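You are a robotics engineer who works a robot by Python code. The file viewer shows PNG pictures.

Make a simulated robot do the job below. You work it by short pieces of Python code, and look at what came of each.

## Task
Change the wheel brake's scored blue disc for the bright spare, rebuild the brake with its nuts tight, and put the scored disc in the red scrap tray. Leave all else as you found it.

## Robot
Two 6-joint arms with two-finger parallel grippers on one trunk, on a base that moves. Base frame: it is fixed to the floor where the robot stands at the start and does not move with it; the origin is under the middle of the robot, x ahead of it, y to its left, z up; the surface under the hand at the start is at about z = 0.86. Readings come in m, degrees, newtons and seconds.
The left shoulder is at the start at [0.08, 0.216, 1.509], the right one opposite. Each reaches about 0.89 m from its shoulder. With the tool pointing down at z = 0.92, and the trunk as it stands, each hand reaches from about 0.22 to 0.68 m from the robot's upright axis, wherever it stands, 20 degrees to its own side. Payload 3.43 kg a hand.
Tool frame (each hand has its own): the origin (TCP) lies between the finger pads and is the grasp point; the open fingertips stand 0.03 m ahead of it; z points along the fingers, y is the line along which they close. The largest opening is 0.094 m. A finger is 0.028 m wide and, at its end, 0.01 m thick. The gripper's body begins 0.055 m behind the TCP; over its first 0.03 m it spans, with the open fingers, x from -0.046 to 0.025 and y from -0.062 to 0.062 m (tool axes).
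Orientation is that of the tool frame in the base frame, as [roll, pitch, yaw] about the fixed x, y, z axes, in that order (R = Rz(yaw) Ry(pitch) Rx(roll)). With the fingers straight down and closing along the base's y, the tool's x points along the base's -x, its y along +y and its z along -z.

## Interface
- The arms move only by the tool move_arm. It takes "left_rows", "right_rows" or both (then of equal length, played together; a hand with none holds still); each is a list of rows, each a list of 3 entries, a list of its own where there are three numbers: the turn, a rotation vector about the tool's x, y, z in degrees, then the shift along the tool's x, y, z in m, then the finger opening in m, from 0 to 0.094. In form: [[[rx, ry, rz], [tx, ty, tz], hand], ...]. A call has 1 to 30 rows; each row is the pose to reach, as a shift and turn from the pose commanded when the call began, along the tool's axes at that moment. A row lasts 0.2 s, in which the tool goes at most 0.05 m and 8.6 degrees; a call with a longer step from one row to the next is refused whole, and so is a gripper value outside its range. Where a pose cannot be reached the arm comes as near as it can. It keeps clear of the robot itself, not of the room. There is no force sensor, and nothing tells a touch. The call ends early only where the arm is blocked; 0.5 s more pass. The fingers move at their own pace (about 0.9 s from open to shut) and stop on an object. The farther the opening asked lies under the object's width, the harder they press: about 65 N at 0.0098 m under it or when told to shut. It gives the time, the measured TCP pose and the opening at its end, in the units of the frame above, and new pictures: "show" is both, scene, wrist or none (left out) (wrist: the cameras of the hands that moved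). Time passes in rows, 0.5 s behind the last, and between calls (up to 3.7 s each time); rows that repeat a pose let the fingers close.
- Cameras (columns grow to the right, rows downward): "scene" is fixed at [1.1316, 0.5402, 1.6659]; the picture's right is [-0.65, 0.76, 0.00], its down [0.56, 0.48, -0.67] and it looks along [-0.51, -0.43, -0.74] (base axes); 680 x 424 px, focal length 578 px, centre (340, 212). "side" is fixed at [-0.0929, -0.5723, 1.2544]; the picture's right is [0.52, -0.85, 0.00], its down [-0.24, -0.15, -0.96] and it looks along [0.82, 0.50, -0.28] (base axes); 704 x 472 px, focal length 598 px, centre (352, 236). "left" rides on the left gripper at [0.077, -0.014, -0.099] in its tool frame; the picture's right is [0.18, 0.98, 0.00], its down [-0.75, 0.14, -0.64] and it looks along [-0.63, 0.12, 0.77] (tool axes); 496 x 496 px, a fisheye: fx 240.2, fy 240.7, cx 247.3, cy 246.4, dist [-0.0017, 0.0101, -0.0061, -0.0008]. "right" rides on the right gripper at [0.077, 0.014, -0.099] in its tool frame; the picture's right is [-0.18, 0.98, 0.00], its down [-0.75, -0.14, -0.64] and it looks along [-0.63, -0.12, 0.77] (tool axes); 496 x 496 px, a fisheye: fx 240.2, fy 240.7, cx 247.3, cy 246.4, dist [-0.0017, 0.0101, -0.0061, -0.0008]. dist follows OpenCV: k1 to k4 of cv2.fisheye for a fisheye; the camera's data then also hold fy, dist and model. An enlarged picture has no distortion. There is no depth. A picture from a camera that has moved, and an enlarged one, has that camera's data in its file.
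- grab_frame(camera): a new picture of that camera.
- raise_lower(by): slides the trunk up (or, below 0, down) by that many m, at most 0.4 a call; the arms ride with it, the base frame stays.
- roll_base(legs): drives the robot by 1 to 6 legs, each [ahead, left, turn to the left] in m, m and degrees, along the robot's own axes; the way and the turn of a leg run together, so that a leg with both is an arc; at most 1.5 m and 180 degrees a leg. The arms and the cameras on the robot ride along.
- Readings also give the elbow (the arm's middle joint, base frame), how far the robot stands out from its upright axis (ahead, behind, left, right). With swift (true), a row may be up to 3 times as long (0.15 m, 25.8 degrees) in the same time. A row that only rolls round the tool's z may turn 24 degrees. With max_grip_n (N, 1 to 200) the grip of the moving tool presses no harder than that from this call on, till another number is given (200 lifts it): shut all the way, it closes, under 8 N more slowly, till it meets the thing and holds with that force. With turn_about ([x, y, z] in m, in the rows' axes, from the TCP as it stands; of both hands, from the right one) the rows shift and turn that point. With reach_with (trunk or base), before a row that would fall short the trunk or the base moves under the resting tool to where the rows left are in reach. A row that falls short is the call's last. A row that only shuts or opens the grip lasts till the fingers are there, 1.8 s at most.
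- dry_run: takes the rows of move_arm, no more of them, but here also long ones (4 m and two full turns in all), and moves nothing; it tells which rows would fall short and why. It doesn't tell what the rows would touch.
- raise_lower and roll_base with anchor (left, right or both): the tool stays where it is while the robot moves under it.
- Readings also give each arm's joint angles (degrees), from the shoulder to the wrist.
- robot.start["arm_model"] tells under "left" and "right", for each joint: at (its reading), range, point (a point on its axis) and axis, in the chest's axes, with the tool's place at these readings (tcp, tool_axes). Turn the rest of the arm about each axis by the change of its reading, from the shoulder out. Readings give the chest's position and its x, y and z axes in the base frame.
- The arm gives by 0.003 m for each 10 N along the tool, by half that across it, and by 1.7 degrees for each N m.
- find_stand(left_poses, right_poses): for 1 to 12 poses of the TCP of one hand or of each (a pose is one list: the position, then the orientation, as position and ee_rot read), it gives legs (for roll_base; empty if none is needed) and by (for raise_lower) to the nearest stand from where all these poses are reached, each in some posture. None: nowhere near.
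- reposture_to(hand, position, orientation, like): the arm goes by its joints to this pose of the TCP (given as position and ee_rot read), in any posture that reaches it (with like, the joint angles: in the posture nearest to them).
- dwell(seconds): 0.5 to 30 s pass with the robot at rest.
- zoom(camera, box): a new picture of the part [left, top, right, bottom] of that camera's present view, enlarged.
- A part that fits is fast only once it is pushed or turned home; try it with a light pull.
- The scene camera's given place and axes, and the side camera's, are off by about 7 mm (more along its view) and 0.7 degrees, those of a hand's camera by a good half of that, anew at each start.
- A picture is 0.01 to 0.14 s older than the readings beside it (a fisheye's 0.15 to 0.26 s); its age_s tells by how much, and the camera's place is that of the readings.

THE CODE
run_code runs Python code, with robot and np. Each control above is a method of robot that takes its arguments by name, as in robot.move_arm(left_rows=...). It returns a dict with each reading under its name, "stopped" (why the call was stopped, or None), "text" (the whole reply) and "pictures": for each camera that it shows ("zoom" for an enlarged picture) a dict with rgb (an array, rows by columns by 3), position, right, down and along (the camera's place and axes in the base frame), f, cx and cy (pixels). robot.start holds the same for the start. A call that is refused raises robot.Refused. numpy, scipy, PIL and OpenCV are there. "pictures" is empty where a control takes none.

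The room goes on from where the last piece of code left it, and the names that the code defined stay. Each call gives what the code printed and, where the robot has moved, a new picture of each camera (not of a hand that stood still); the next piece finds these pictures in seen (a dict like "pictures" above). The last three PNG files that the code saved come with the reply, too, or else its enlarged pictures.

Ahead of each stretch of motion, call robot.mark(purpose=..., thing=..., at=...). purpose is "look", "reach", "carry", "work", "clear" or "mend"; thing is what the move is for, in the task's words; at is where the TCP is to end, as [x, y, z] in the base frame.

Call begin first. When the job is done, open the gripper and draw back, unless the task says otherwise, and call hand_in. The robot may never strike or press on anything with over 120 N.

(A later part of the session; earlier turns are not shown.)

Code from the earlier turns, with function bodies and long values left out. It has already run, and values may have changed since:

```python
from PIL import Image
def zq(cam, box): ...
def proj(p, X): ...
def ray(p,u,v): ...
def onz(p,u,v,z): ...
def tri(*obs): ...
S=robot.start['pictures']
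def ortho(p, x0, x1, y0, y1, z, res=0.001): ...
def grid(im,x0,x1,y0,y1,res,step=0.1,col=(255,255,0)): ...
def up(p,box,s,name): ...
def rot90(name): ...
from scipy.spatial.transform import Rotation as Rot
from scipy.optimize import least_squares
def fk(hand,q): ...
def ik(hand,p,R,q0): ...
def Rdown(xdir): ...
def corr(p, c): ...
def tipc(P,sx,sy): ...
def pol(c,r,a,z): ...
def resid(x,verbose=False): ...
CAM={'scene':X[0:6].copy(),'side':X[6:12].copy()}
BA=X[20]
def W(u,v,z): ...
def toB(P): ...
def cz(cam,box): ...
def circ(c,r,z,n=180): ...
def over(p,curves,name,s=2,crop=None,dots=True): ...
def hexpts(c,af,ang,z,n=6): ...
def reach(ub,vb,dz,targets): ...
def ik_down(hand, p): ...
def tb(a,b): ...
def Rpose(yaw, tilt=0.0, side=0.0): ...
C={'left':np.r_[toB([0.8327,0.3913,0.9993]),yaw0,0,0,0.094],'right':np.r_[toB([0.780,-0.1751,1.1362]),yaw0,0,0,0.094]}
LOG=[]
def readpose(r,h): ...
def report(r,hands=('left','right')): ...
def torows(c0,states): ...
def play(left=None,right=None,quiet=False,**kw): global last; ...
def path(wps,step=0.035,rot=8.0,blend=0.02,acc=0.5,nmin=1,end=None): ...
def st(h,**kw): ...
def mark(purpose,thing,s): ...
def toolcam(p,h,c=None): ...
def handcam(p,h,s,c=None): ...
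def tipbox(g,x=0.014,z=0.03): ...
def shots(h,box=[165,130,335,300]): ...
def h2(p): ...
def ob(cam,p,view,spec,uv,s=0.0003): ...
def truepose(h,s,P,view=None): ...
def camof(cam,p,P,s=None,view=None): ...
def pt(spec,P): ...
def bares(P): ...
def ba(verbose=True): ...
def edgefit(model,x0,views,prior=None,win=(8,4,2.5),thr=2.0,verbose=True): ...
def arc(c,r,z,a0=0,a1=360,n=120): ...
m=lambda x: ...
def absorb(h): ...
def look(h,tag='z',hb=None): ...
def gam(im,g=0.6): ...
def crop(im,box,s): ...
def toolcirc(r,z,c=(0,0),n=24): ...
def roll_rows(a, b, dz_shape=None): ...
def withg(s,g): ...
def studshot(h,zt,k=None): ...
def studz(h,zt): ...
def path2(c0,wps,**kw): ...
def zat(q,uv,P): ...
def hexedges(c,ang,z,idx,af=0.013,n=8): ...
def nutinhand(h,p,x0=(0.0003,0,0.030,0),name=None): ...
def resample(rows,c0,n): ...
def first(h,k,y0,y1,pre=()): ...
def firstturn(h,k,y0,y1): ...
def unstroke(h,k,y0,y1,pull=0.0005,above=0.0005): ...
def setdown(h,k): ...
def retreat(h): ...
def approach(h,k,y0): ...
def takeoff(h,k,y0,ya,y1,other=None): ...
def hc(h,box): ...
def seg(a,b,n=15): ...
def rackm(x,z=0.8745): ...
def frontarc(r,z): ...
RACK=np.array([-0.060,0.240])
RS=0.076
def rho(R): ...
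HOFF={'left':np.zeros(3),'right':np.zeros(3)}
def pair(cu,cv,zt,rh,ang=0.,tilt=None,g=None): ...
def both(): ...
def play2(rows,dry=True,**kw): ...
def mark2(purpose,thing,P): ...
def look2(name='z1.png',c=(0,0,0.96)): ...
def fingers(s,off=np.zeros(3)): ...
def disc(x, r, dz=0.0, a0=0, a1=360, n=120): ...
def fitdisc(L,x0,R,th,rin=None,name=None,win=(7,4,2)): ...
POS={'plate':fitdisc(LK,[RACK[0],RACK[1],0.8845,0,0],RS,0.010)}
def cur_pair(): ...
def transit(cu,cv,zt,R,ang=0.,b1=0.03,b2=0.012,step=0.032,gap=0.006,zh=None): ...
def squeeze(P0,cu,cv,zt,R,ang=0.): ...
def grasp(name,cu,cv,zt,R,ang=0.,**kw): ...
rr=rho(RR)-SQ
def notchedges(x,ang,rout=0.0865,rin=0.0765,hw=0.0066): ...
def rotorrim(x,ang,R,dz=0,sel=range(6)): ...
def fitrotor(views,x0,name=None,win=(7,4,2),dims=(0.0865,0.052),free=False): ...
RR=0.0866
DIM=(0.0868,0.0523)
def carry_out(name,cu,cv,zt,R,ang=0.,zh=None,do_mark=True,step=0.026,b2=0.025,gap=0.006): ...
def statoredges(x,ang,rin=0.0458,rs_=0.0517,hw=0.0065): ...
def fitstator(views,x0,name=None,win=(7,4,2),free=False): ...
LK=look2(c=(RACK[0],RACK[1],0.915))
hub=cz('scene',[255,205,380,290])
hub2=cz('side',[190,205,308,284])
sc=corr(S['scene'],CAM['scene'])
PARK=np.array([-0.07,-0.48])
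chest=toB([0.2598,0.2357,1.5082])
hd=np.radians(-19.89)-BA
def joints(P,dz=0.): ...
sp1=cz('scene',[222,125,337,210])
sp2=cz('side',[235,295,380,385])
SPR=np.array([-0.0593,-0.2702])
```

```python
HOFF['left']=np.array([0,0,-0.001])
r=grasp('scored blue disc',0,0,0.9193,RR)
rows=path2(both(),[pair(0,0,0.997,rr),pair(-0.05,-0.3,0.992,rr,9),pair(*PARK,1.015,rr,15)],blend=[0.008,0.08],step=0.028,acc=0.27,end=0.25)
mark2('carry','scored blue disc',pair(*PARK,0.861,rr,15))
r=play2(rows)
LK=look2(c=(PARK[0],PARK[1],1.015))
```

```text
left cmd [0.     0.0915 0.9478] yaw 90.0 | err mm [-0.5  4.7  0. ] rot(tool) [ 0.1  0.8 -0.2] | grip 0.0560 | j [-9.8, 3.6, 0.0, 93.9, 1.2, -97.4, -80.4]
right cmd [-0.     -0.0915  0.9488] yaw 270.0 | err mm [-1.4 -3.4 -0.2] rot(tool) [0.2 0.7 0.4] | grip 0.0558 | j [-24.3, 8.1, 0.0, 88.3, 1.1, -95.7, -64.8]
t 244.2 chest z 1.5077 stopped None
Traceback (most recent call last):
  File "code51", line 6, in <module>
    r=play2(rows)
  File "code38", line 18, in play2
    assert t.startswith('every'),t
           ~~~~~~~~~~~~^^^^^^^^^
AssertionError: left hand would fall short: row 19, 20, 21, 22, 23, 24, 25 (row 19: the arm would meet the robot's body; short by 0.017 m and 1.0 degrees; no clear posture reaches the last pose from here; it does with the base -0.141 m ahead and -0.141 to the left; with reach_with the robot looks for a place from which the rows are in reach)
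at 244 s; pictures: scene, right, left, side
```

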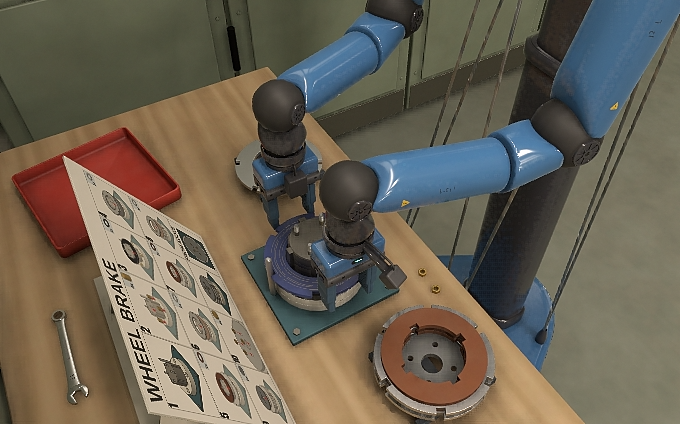

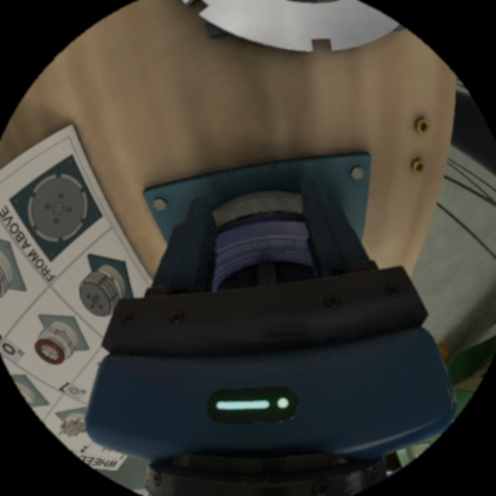

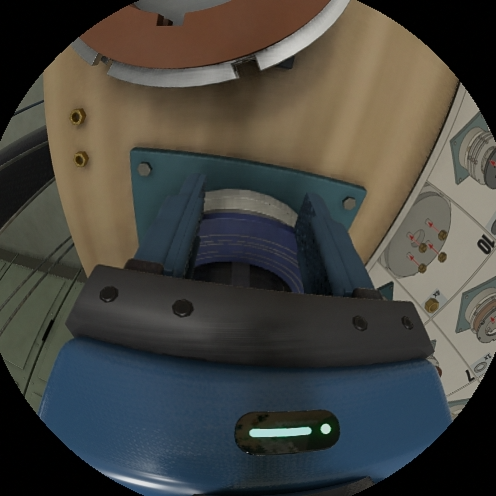

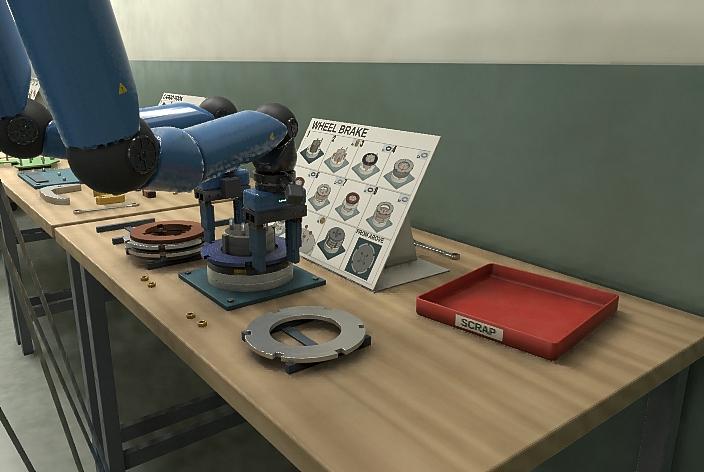

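```python
def chestpose(r):
    ax=np.array(r['chest axes']); return np.r_[toB(r['chest position']),np.degrees(np.arctan2(ax[0][1],ax[0][0])-BA)]
A=np.array([chestpose(r) for c,r in LOG]); print(len(A),A.mean(0).round(4),A.std(0).round(4)); print(A[::6].round(4))
CH0=A.mean(0); NL0=len(LOG)
for h in C:
    E=np.array([(readpose(r,h)[0]-c[h][:3]) for c,r in LOG[3:] if c[h][4]==0]); print(h,(E.mean(0)*1000).round(2),(E.std(0)*1000).round(2))
STEP=0.17
for P in [pair(PARK[0],PARK[1]+STEP,0.99,rr),pair(PARK[0],PARK[1]+STEP,0.861,rr),pair(PARK[0],PARK[1]+STEP,0.861,rr+0.011),pair(SPR[0],SPR[1]+STEP,0.8715,rr,-5),pair(SPR[0],SPR[1]+STEP,0.995,rr,10)]:
    print(joints(P))
rows=path2(both(),[pair(0,0,0.997,rr),pair(-0.03,-0.14,0.995,rr),pair(PARK[0],PARK[1]+STEP,0.93,rr),pair(PARK[0],PARK[1]+STEP,0.861,rr)],blend=[0.008,0.06,0.01],step=0.035)
rows=np.array(rows); print(len(rows),robot.dry_run(left_rows=torows(C['left'],rows[:,:7]),right_rows=torows(C['right'],rows[:,7:]))['text'])
```

```text
49 [-0.4522 -0.0551  1.5083  0.4516] [0.0007 0.0008 0.0005 0.0039]
[[-0.4537 -0.0553  1.508   0.4497]
 [-0.4522 -0.0539  1.5091  0.457 ]
 [-0.4525 -0.054   1.5091  0.4497]
 [-0.4523 -0.0555  1.5085  0.4497]
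 [-0.4522 -0.0559  1.5085  0.4551]
 [-0.4507 -0.0561  1.508   0.457 ]
 [-0.4512 -0.0541  1.5092  0.4497]
 [-0.4513 -0.0552  1.5082  0.457 ]
 [-0.4515 -0.0546  1.5077  0.4497]]
left [0.63 0.42 0.53] [0.79 0.71 0.92]
right [-0.77 -0.25 -0.67] [0.91 1.01 0.76]
[([-51.0, 21.0, 0.0, 83.0, 1.0, -102.0, -39.0], 0.0), ([25.0, -2.0, 0.0, 114.0, 2.0, -112.0, -114.0], 0.0)]
[([-51.0, 23.0, 0.0, 56.0, 1.0, -78.0, -39.0], 0.0), ([25.0, -3.0, 0.0, 91.0, 2.0, -89.0, -115.0], 0.0)]
[([-51.0, 21.0, 0.0, 59.0, 1.0, -79.0, -40.0], 0.0), ([27.0, -3.0, 0.0, 90.0, 2.0, -89.0, -117.0], 0.0)]
[([-27.0, 1.0, 0.0, 88.0, 2.0, -88.0, -68.0], 0.0), ([-13.0, -7.0, 0.0, 97.0, 2.0, -89.0, -72.0], 0.0)]
[([-30.0, -1.0, 0.0, 113.0, 2.0, -110.0, -50.0], 0.0), ([-12.0, -2.0, 0.0, 113.0, 2.0, -112.0, -87.0], 0.0)]
17 every row is in reach
at 244 s; pictures: scene, side
```

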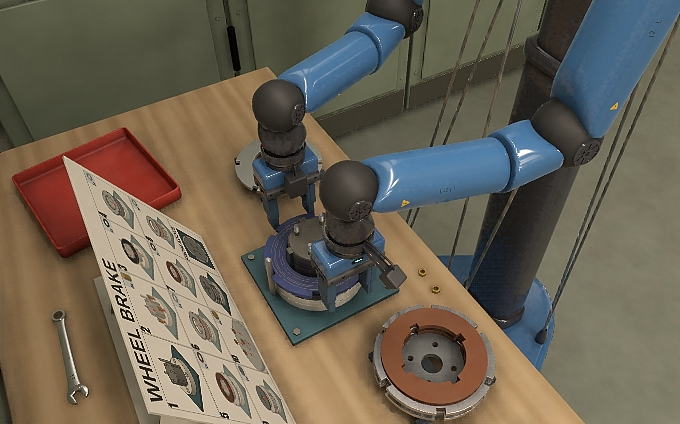

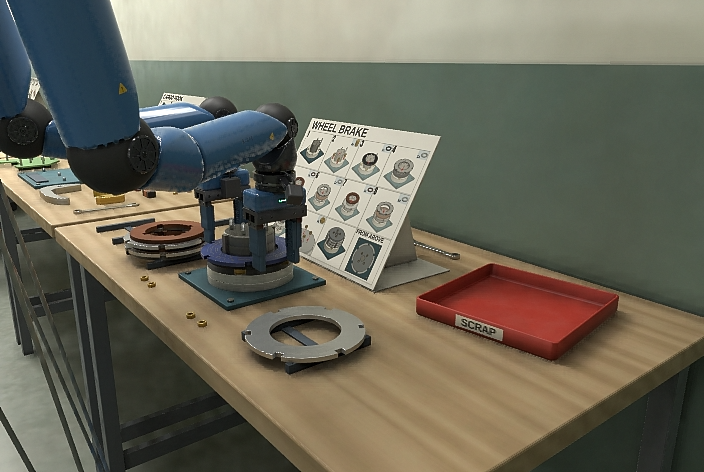

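```python
rows=path([both(),pair(0,0,0.997,rr),pair(-0.03,-0.17,0.995,rr),pair(PARK[0],PARK[1]+STEP,0.94,rr)],blend=[0.008,0.05],step=0.028,acc=0.27,end=0.3)
mark2('carry','scored blue disc',pair(*PARK,0.861,rr))
r=play2(rows)
CH=CH0.copy()
def rebase(new):
    global CH
    d=np.radians(new[3]-CH[3]); R2=np.array([[np.cos(d),-np.sin(d)],[np.sin(d),np.cos(d)]])
    for h in C:
        C[h][:2]=new[:2]+R2@(C[h][:2]-CH[:2]); C[h][3]+=np.degrees(d)
    CH=new.copy()
r=robot.roll_base(legs=[[0.0,-STEP,0.0]]); last=r
print(r['stopped'],chestpose(r)); rebase(chestpose(r)); report(r); print(cur_pair())
LK=look2(c=(PARK[0],PARK[1],0.94))
x=fitrotor([LK['side'],LK['scene']],[cur_pair()[0],cur_pair()[1],0.944,0,0,0],dims=DIM)
```

```text
left cmd [-0.07   -0.2184  0.9685] yaw 90.0 | err mm [-1.1  4.6 -3. ] rot(tool) [ 0.4  1.1 -0.1] | grip 0.0560 | j [-51.2, 20.2, 0.0, 74.7, 0.8, -94.4, -39.0]
right cmd [-0.07   -0.4016  0.9695] yaw 270.0 | err mm [-1.8 -2.2 -1.3] rot(tool) [0.1 0.7 0.3] | grip 0.0558 | j [25.3, -4.3, 0.0, 106.1, 1.2, -102.2, -114.3]
t 248.2 chest z 1.5079 stopped None
None [-0.45051898 -0.23069025  1.5082      0.34102328]
left cmd [-0.0686 -0.3947  0.9685] yaw 89.9 | err mm [-2.4  6.7 -3. ] rot(tool) [ 0.4  1.2 -0.2] | grip 0.0561 | j [-51.2, 20.2, 0.0, 74.7, 0.9, -94.3, -39.0]
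right cmd [-0.069  -0.578   0.9695] yaw 269.9 | err mm [-1.7  0.4 -2.4] rot(tool) [0.2 0.8 0.2] | grip 0.0558 | j [25.3, -4.3, 0.0, 106.1, 1.2, -102.1, -114.3]
t 250.5 chest z 1.5082 stopped None
(np.float64(-0.06882418209573282), np.float64(-0.4863625200559291), np.float64(0.94), np.float64(0.07658186612431352), np.float64(-0.11060932726473993))
fit [-0.0696 -0.4827  0.9426  0.0162  0.     -0.0154] n 279 inl 0.61 med 0.79
at 251 s; pictures: scene, right, left, side, z1.png
```

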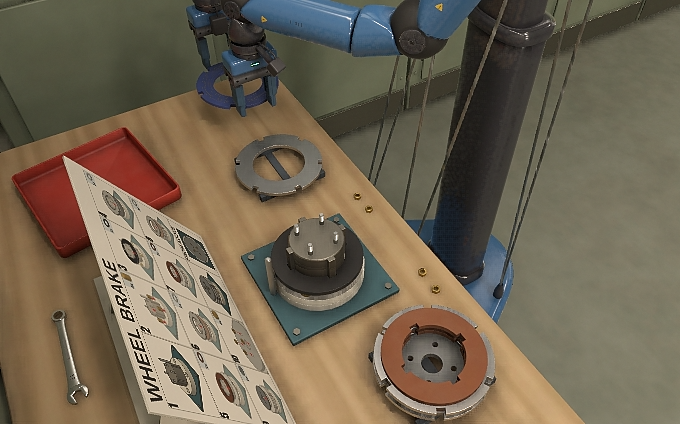

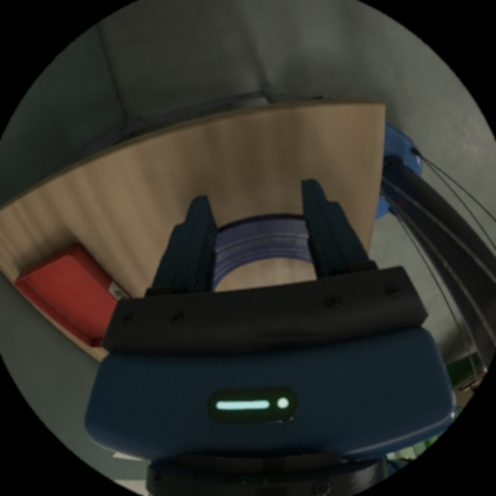

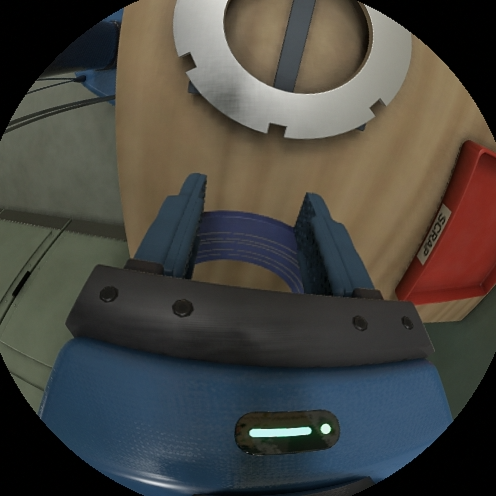

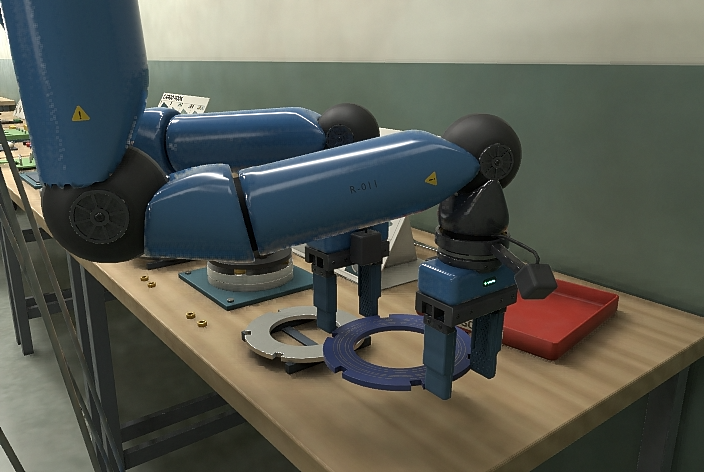

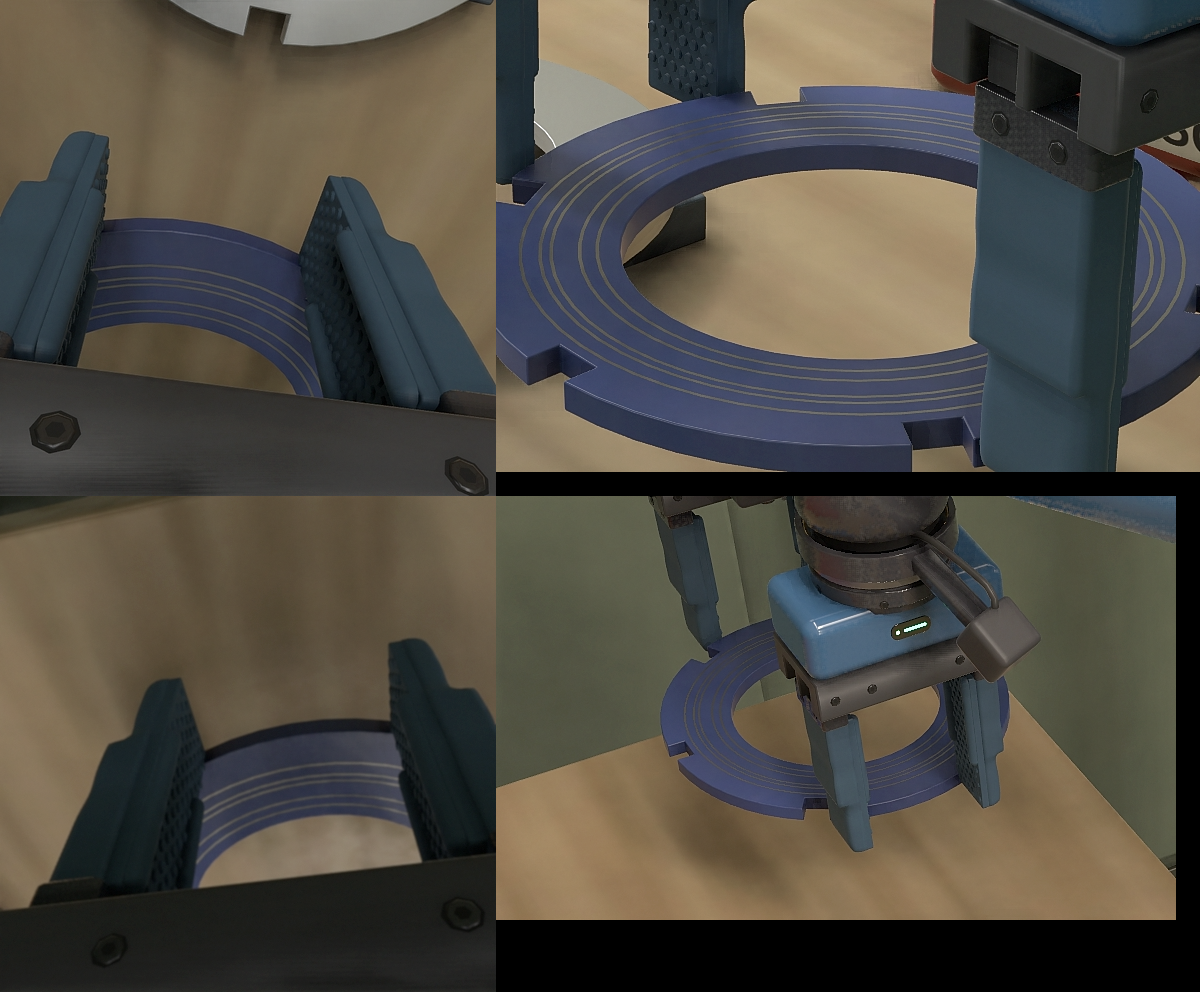

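```python
rebase(CH+np.array([-0.0005,0.0017,0,0]))
u,v,z,rh,a=cur_pair(); PARK=np.array([u,v])
g=pair(u,v,0.8622,rh,a); o=pair(u,v,0.8625,rho(RR)+0.005,a)
rows=path([both(),g],step=0.022,acc=0.4,end=0.14)+path([g,o],step=0.006,acc=0.5,end=0.6)
r=play2(rows); CHS=[chestpose(r)]
LK=look2(c=(u,v,0.865))
POS['blue']=fitrotor([LK['side'],LK['scene']],[u,v,0.8675,0,0,0],dims=DIM)
rows=transit(*SPR,0.8715,RR,-5,zh=0.90,b1=0.012,b2=0.01,gap=0.007)
mark2('reach','bright spare disc',pair(*SPR,0.8715,rr,-5))
r=play2(rows); CHS.append(chestpose(r)); print(np.mean(CHS,0),CH)
LK=look2(c=(SPR[0],SPR[1],0.88))
cur=[fingers(C['left']),fingers(C['right'])]
Image.fromarray(np.vstack([over(LK['side'],cur,None,s=2)[:,:1360],over(LK['scene'],cur,None,s=2)])).save('z2.png')
```

```text
left cmd [-0.0691 -0.3828  0.891 ] yaw 89.9 | err mm [-1.2  3.5  0.8] rot(tool) [0.2 0.1 0. ] | grip 0.0558 | j [-50.5, 21.0, 0.0, 59.8, 1.4, -79.4, -40.4]
right cmd [-0.0695 -0.5865  0.892 ] yaw 269.9 | err mm [-2.2  3.3  1.1] rot(tool) [0.2 0.  0.2] | grip 0.0556 | j [26.8, -3.1, 0.0, 91.1, 1.9, -88.8, -116.2]
t 253.6 chest z 1.5084 stopped None
fit [-7.060e-02 -4.800e-01  8.669e-01  2.300e-03 -7.000e-04 -1.665e-01] n 390 inl 0.74 med 0.53
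left cmd [-0.0503 -0.1668  0.9   ] yaw 85.0 | err mm [0.1 4.1 0.7] rot(tool) [ 0.2 -0.  -0. ] | grip 0.0558 | j [-24.5, 0.1, 0.0, 89.2, 2.0, -88.8, -70.8]
right cmd [-0.0683 -0.3736  0.901 ] yaw 265.0 | err mm [-0.2  4.5  0.9] rot(tool) [ 0.2 -0.1 -0. ] | grip 0.0556 | j [-11.7, -7.6, 0.0, 97.4, 2.0, -89.0, -73.0]
t 256.4 chest z 1.5084 stopped None
[-0.45093045 -0.2264167   1.5084      0.3527709 ] [-0.45101898 -0.22899025  1.5082      0.34102328]
at 256 s; pictures: scene, right, left, side, z1.png, z2.png
```

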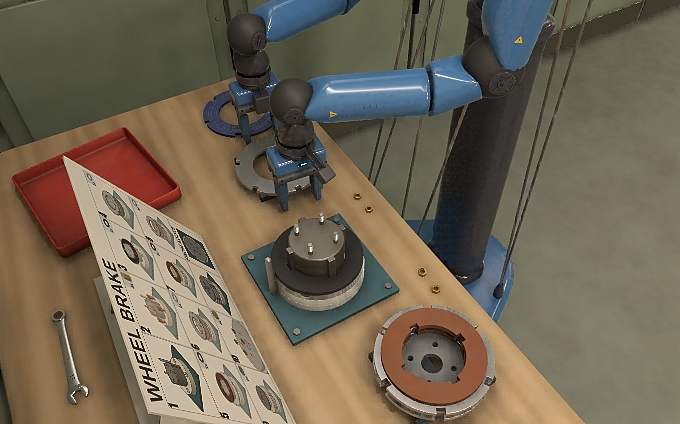

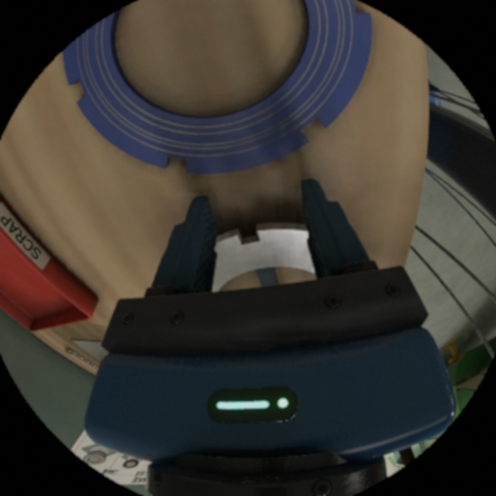

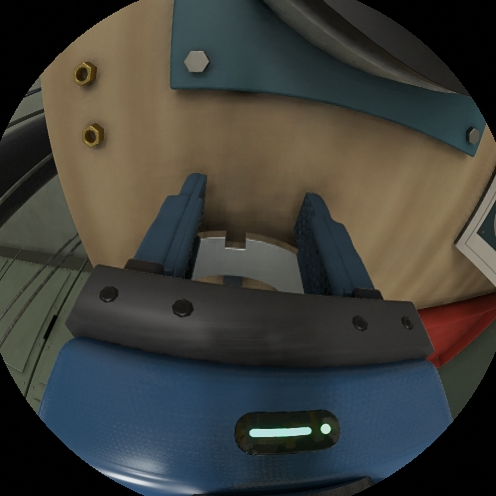

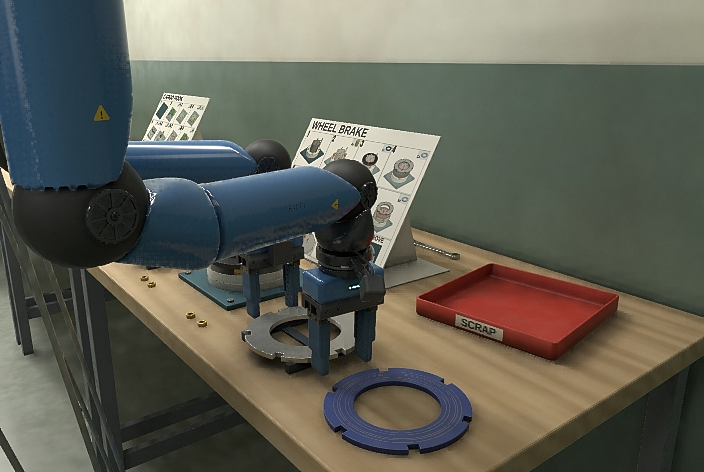

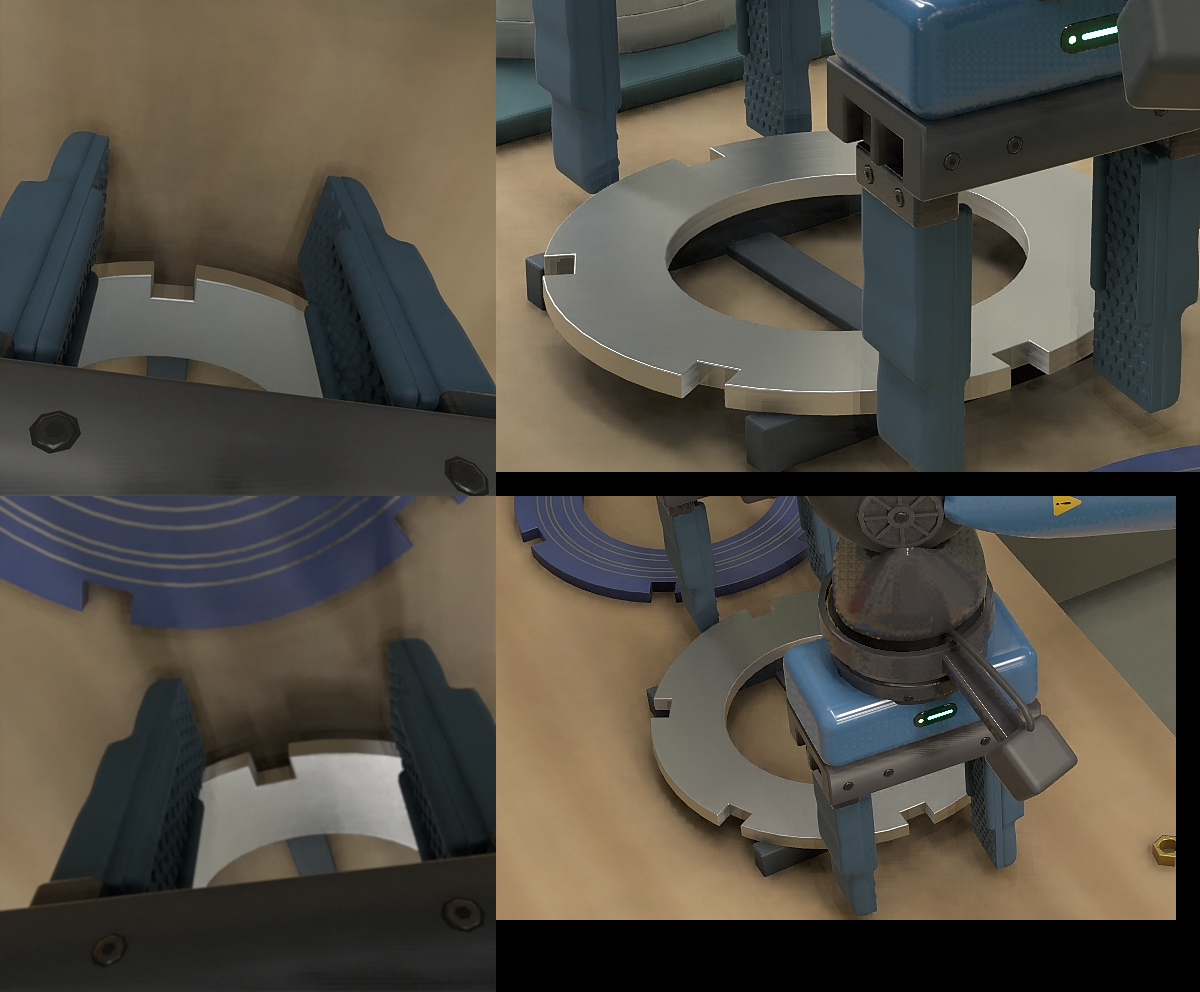

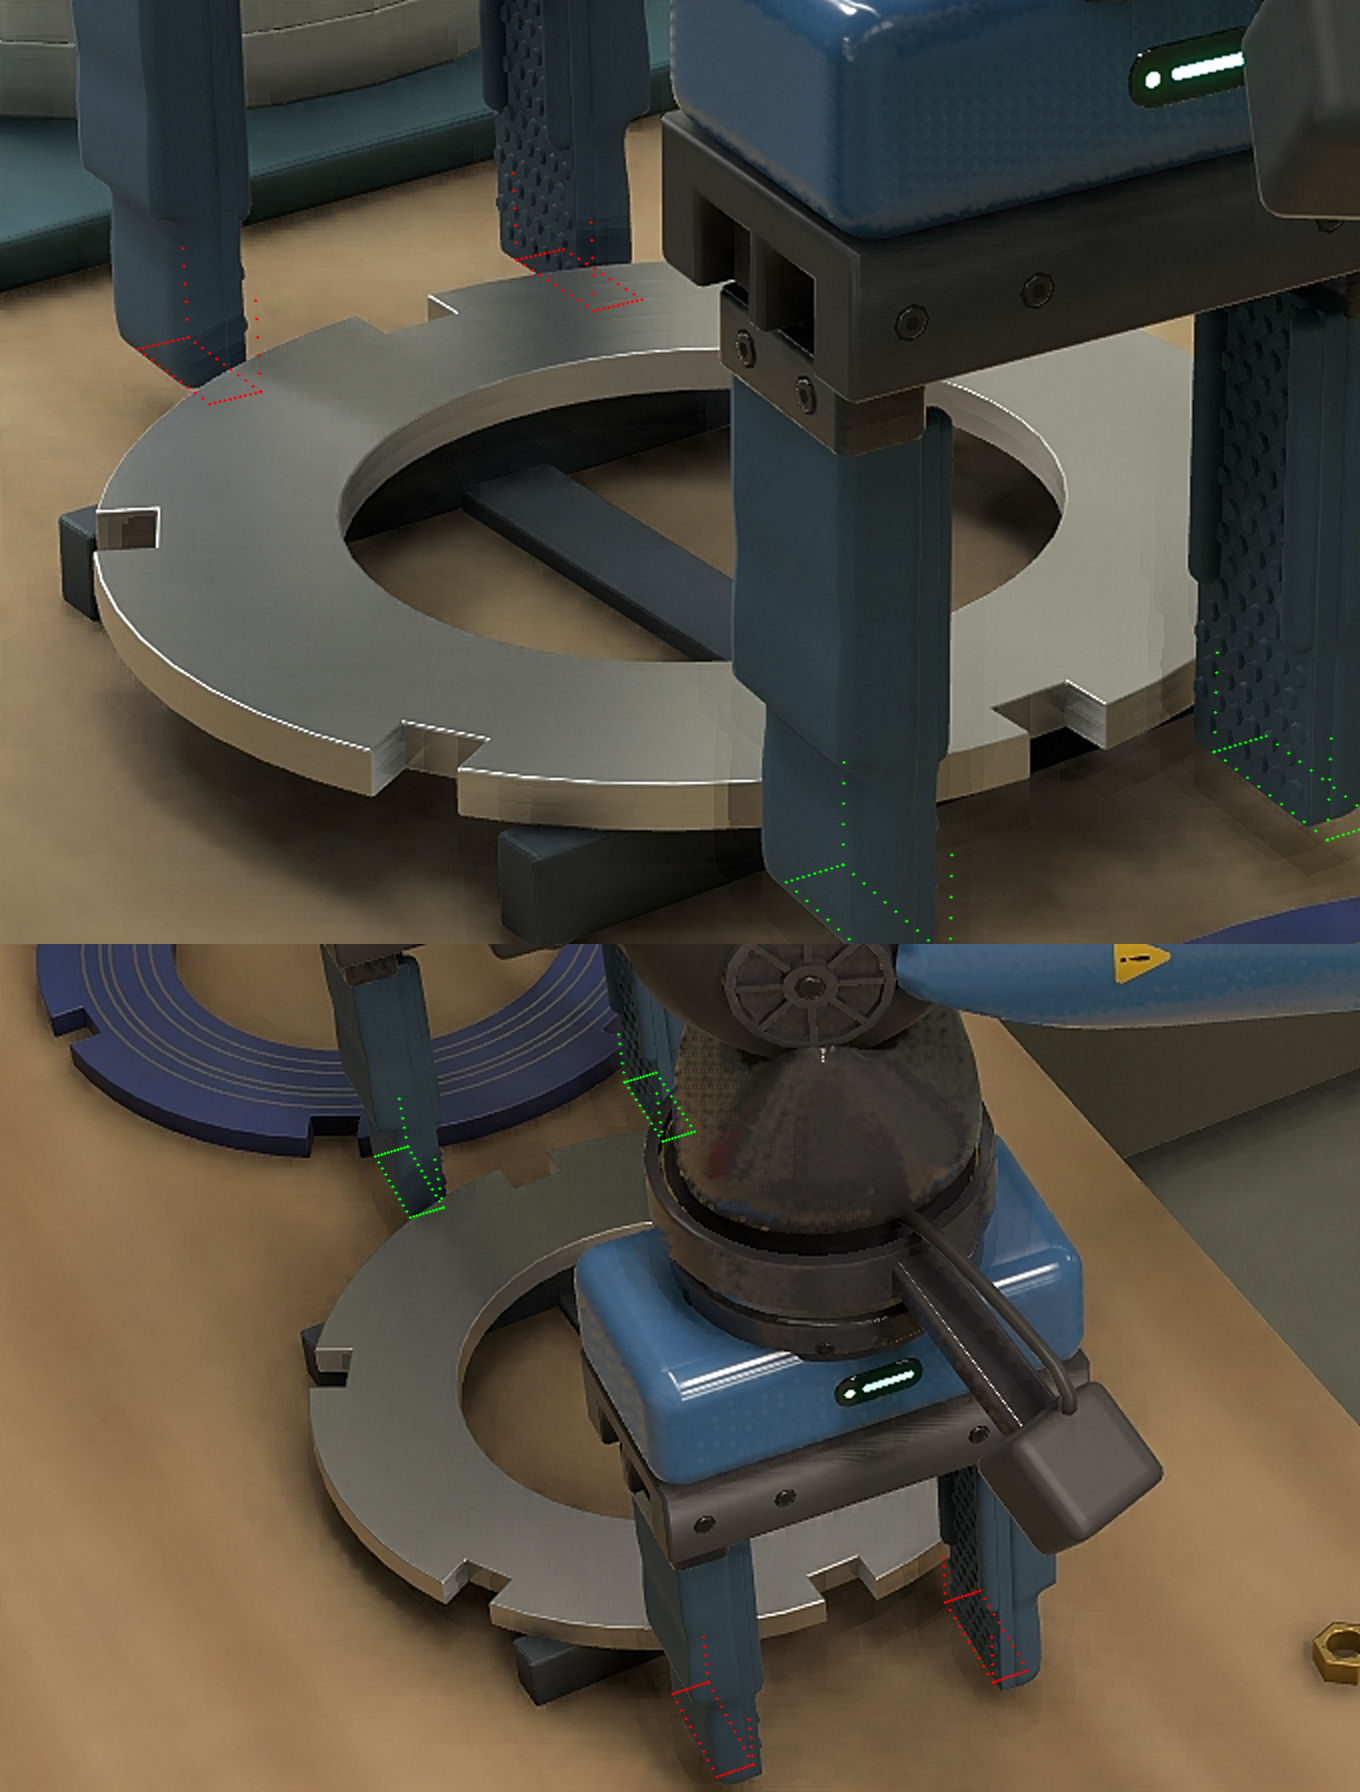

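```python
rebase(np.array([-0.4514,-0.2254,1.5083,0.353]))
rows=squeeze(both(),*SPR,0.8712,RR,-5)
r=play2(rows)
mark2('carry','bright spare disc',pair(0,0,0.9165,rr,25))
def dense(a,b,n=6):
    return [pair(*(np.array(a)+(np.array(b)-np.array(a))*t)[:3],rr,(a[3]+(b[3]-a[3])*t)) for t in np.linspace(0,1,n+1)[1:]]
wps=[both()]+dense([*SPR,0.8712,-5],[*SPR,0.905,-5],1)+dense([*SPR,0.905,-5],[0,-STEP,0.997,24.9],8)
rows=path(wps,blend=[0.015]+[0.001]*7,step=0.024,rot=5,acc=0.3,end=0.3)
R_=np.array(rows); print(np.linalg.norm(R_[:,:2]-R_[:,7:9],axis=1).round(4))
r=play2(rows)
r=robot.roll_base(legs=[[0.0,STEP,0.0]]); last=r
print(r['stopped'],chestpose(r)); rebase(chestpose(r)); report(r); print(cur_pair())
```

```text
left cmd [-0.0513 -0.179   0.8997] yaw 85.0 | err mm [0.4 5.  1.8] rot(tool) [ 0.1  0.6 -0.5] | grip 0.0561 | j [-26.7, 0.9, 0.0, 88.4, 1.4, -88.9, -68.1]
right cmd [-0.0673 -0.3614  0.9007] yaw 265.0 | err mm [-2.1 -3.3  0. ] rot(tool) [0.2 0.5 0.1] | grip 0.0560 | j [-13.1, -7.2, 0.0, 96.9, 1.4, -89.1, -71.5]
t 257.6 chest z 1.509 stopped None
[0.1831 0.1831 0.1832 0.1832 0.1832 0.1832 0.1831 0.1831 0.1831 0.1832
 0.1832 0.1832]
left cmd [-0.0386 -0.0869  1.0255] yaw 114.9 | err mm [0.1 1.3 1.2] rot(tool) [-0.1  0.1  0.5] | grip 0.0562 | j [-12.3, -1.0, 0.0, 113.3, 1.6, -111.1, -53.1]
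right cmd [ 0.0386 -0.2531  1.0265] yaw 294.9 | err mm [-2.5 -1.3  1.9] rot(tool) [-0.1  0.1  0.2] | grip 0.0558 | j [-23.5, 15.9, 0.0, 91.9, 2.1, -108.1, -90.2]
t 260.6 chest z 1.509 stopped None
None [-0.453274   -0.05701328  1.5087      0.47514453]
left cmd [-0.0407  0.0824  1.0255] yaw 115.0 | err mm [0.6 1.  1.7] rot(tool) [ 0.  -0.   0.5] | grip 0.0562 | j [-12.3, -1.0, 0.0, 113.3, 1.6, -111.1, -53.1]
right cmd [ 0.0368 -0.0837  1.0265] yaw 295.0 | err mm [-1.3 -0.6 -0.1] rot(tool) [0.2 0.2 0.3] | grip 0.0558 | j [-23.6, 15.6, 0.0, 92.4, 2.0, -107.8, -90.1]
t 263.0 chest z 1.5087 stopped None
(np.float64(-0.0019931334000119205), np.float64(-0.0006510969468821598), np.float64(0.997), np.float64(0.07658186612431347), np.float64(25.022144531830165))
at 263 s; pictures: scene, right, left, side
```

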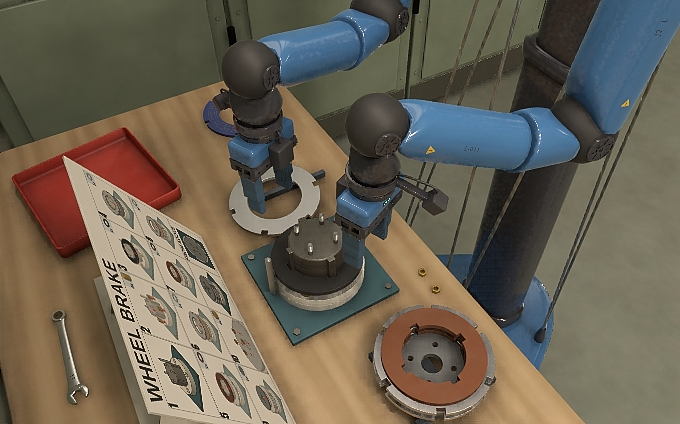

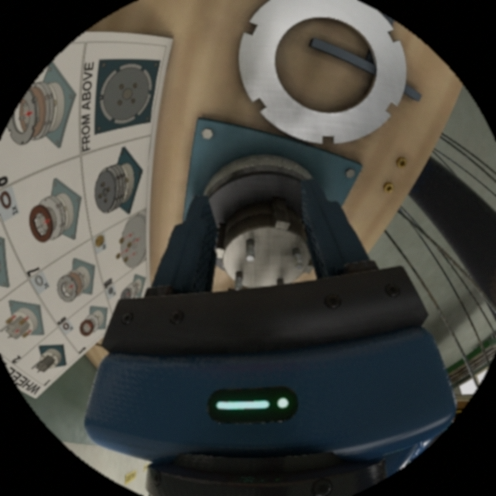

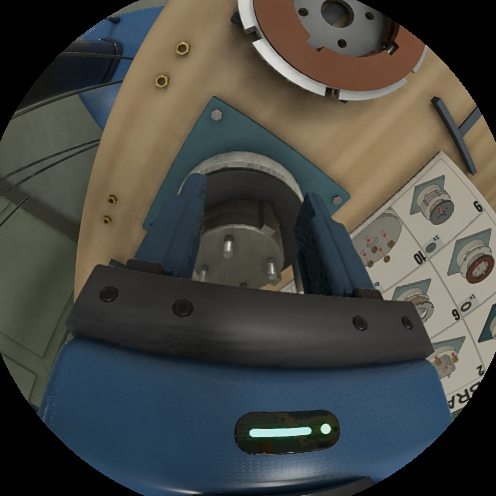

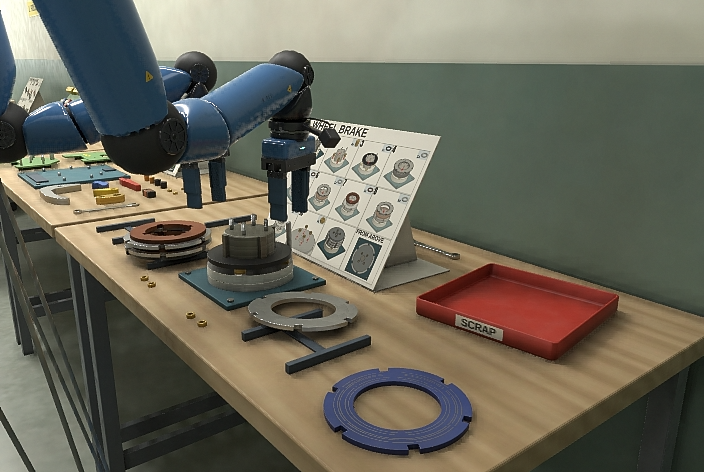

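```python
sp1=cz('scene',[215,150,345,245]); sp2=cz('side',[230,275,385,380]); sp3=hc('right',[230,0,430,160])
over(sp1,[],'z1.png',s=2); over(sp2,[],'z2.png',s=2); over(sp3,[],'z3.png',s=2)
P,res=tri((sc,275,200),(corr(S['side'],CAM['side']),302,311)); print(toB(P),res)
```

```text
[-0.011534   -0.1899494   0.86970259] [np.float64(0.0008738667387420735), np.float64(0.0008740044017029325)]
at 263 s; pictures: z1.png, z2.png, z3.png
```

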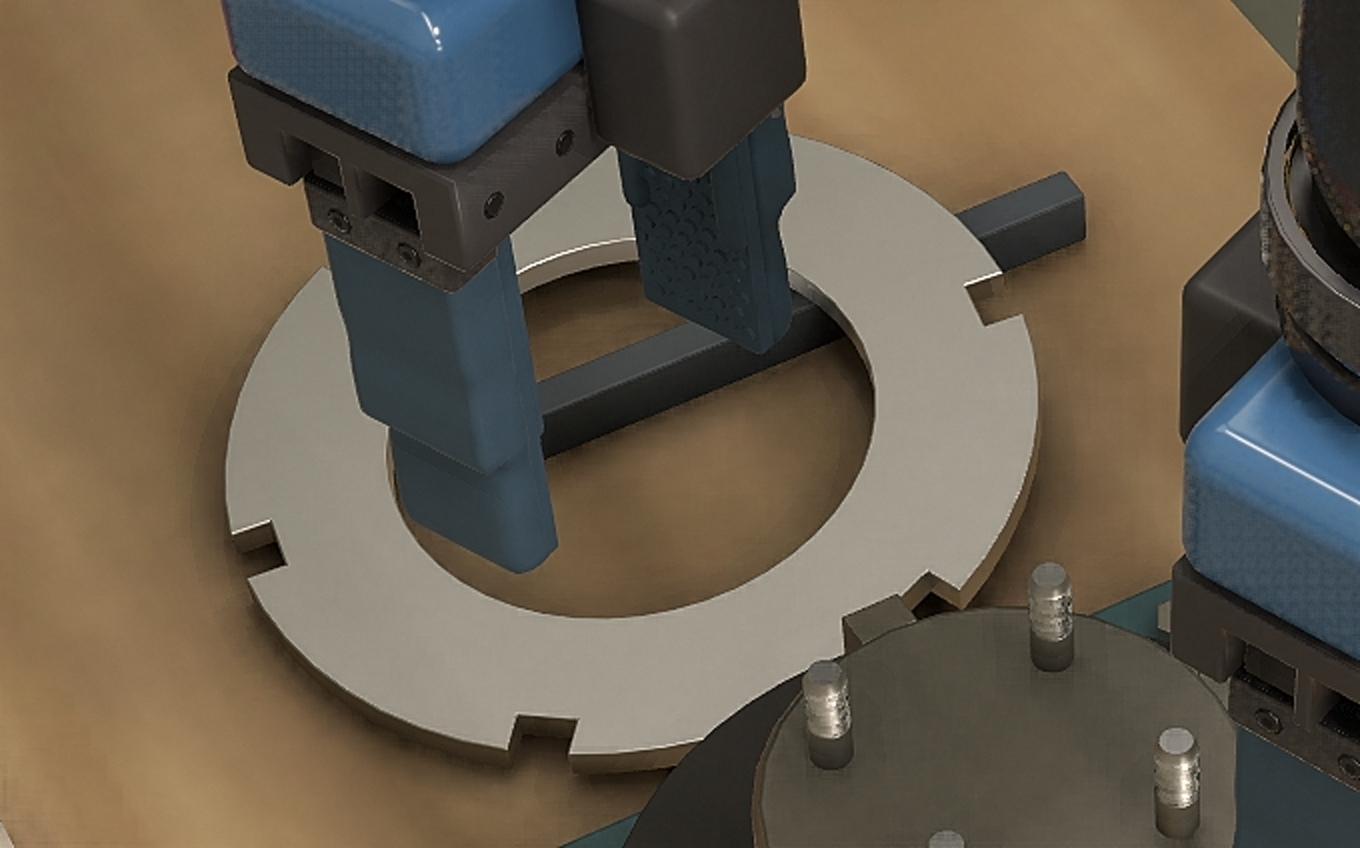

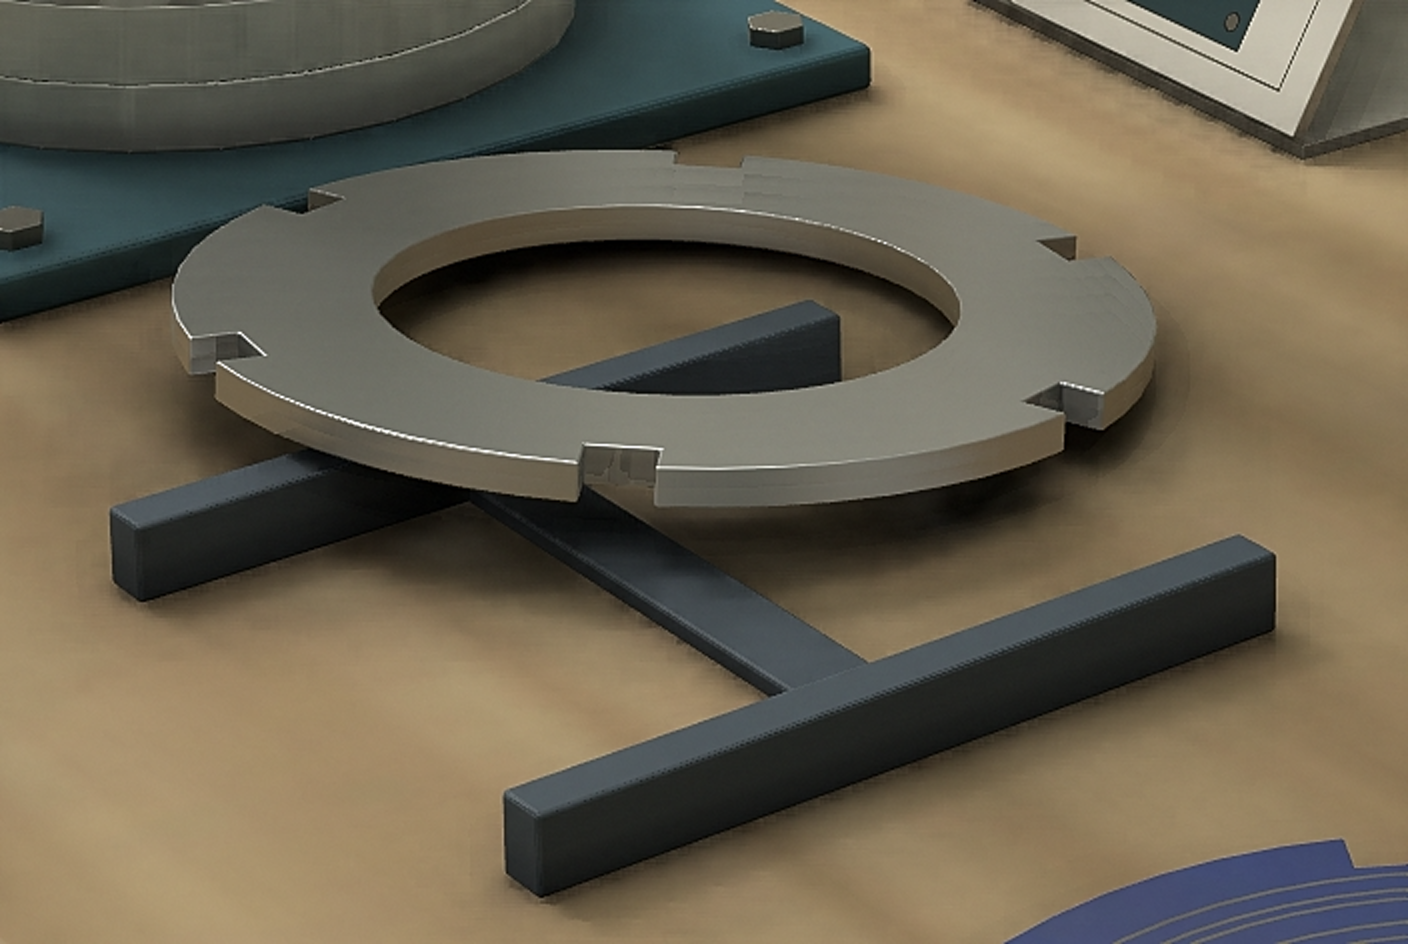

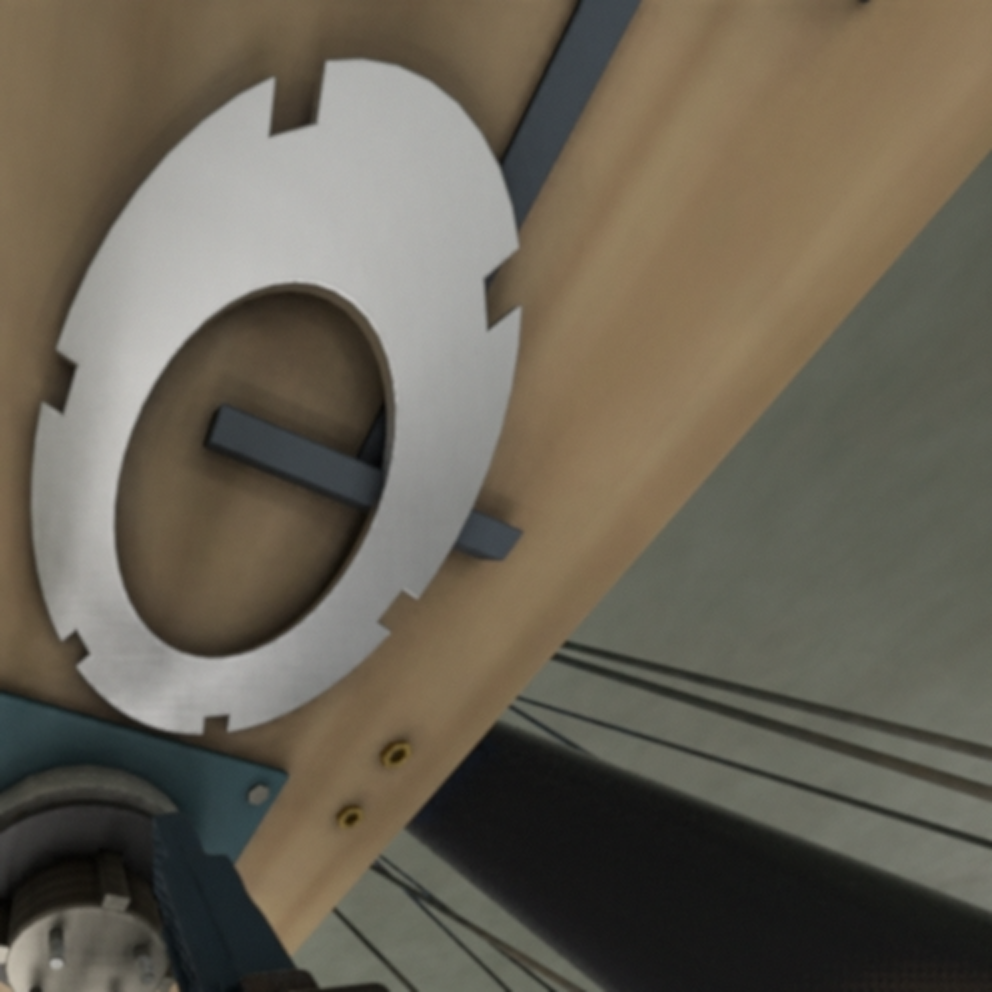

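```python
def ncorner(x,k,s):
    a=np.radians(x[5]+60*k)+s*0.0763; d=0.0868*np.array([np.cos(a),np.sin(a)])
    return W(x[0]+d[0],x[1]+d[1],x[2]+x[3]*d[0]+x[4]*d[1])
pk=[(sp2,4,-1,(582,445)),(sp2,4,1,(661,449)),(sp2,5,-1,(1063,411)),(sp2,5,1,(1104,394)),(sp2,0,-1,(1111,257)),(sp2,0,1,(1076,236)),(sp2,1,-1,(745,156)),(sp2,1,1,(673,151)),(sp2,2,-1,(311,188)),(sp2,2,1,(272,205)),(sp2,3,-1,(190,338)),(sp2,3,1,(216,362)),
    (sp1,0,-1,(232,533)),(sp1,0,1,(248,577)),(sp1,1,-1,(510,749)),(sp1,1,1,(572,754)),(sp1,2,1,(958,592)),(sp1,3,-1,(1022,315)),(sp1,3,1,(1003,273))]
r_=least_squares(lambda x:np.concatenate([proj(p,ncorner(x,k,s))[0]-h2(uv) for p,k,s,uv in pk]),[-0.01,-0.19,0.875,-0.1,0,-8],x_scale=0.01); print(r_.x.round(4),np.abs(r_.fun).max())
xs=fitrotor([sp2,sp1],r_.x,dims=DIM,name='z1.png',win=(4,2))
for a in range(0,360,30):
    d=0.0868*np.array([np.cos(np.radians(a)),np.sin(np.radians(a))]); print(a,(xs[:2]+d).round(4),'top z %.4f'%(xs[2]+xs[3:5]@d))
bp=cz('side',[170,255,335,320]); 
print('base plate corners',[toB(onz(sp2,*h2(uv),0.8695)).round(4) for uv in [(870,48)]], toB(onz(sp2,*h2((870,86)),0.8605)).round(4))
```

```text
[-0.0109 -0.1919  0.8762 -0.0994 -0.0437 -9.0527] 5.04646446933333
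fit [-0.0111 -0.192   0.8757 -0.0928 -0.0322 -9.1125] n 482 inl 0.81 med 0.43
0 [ 0.0757 -0.192 ] top z 0.8677
30 [ 0.0641 -0.1486] top z 0.8674
60 [ 0.0323 -0.1168] top z 0.8693
90 [-0.0111 -0.1052] top z 0.8729
120 [-0.0545 -0.1168] top z 0.8773
150 [-0.0862 -0.1486] top z 0.8813
180 [-0.0979 -0.192 ] top z 0.8838
210 [-0.0862 -0.2354] top z 0.8841
240 [-0.0545 -0.2671] top z 0.8822
270 [-0.0111 -0.2788] top z 0.8785
300 [ 0.0323 -0.2671] top z 0.8741
330 [ 0.0641 -0.2354] top z 0.8702
base plate corners [array([ 0.0999, -0.0992,  0.8695])] [ 0.101  -0.0975  0.8605]
at 263 s; pictures: z1.png
```

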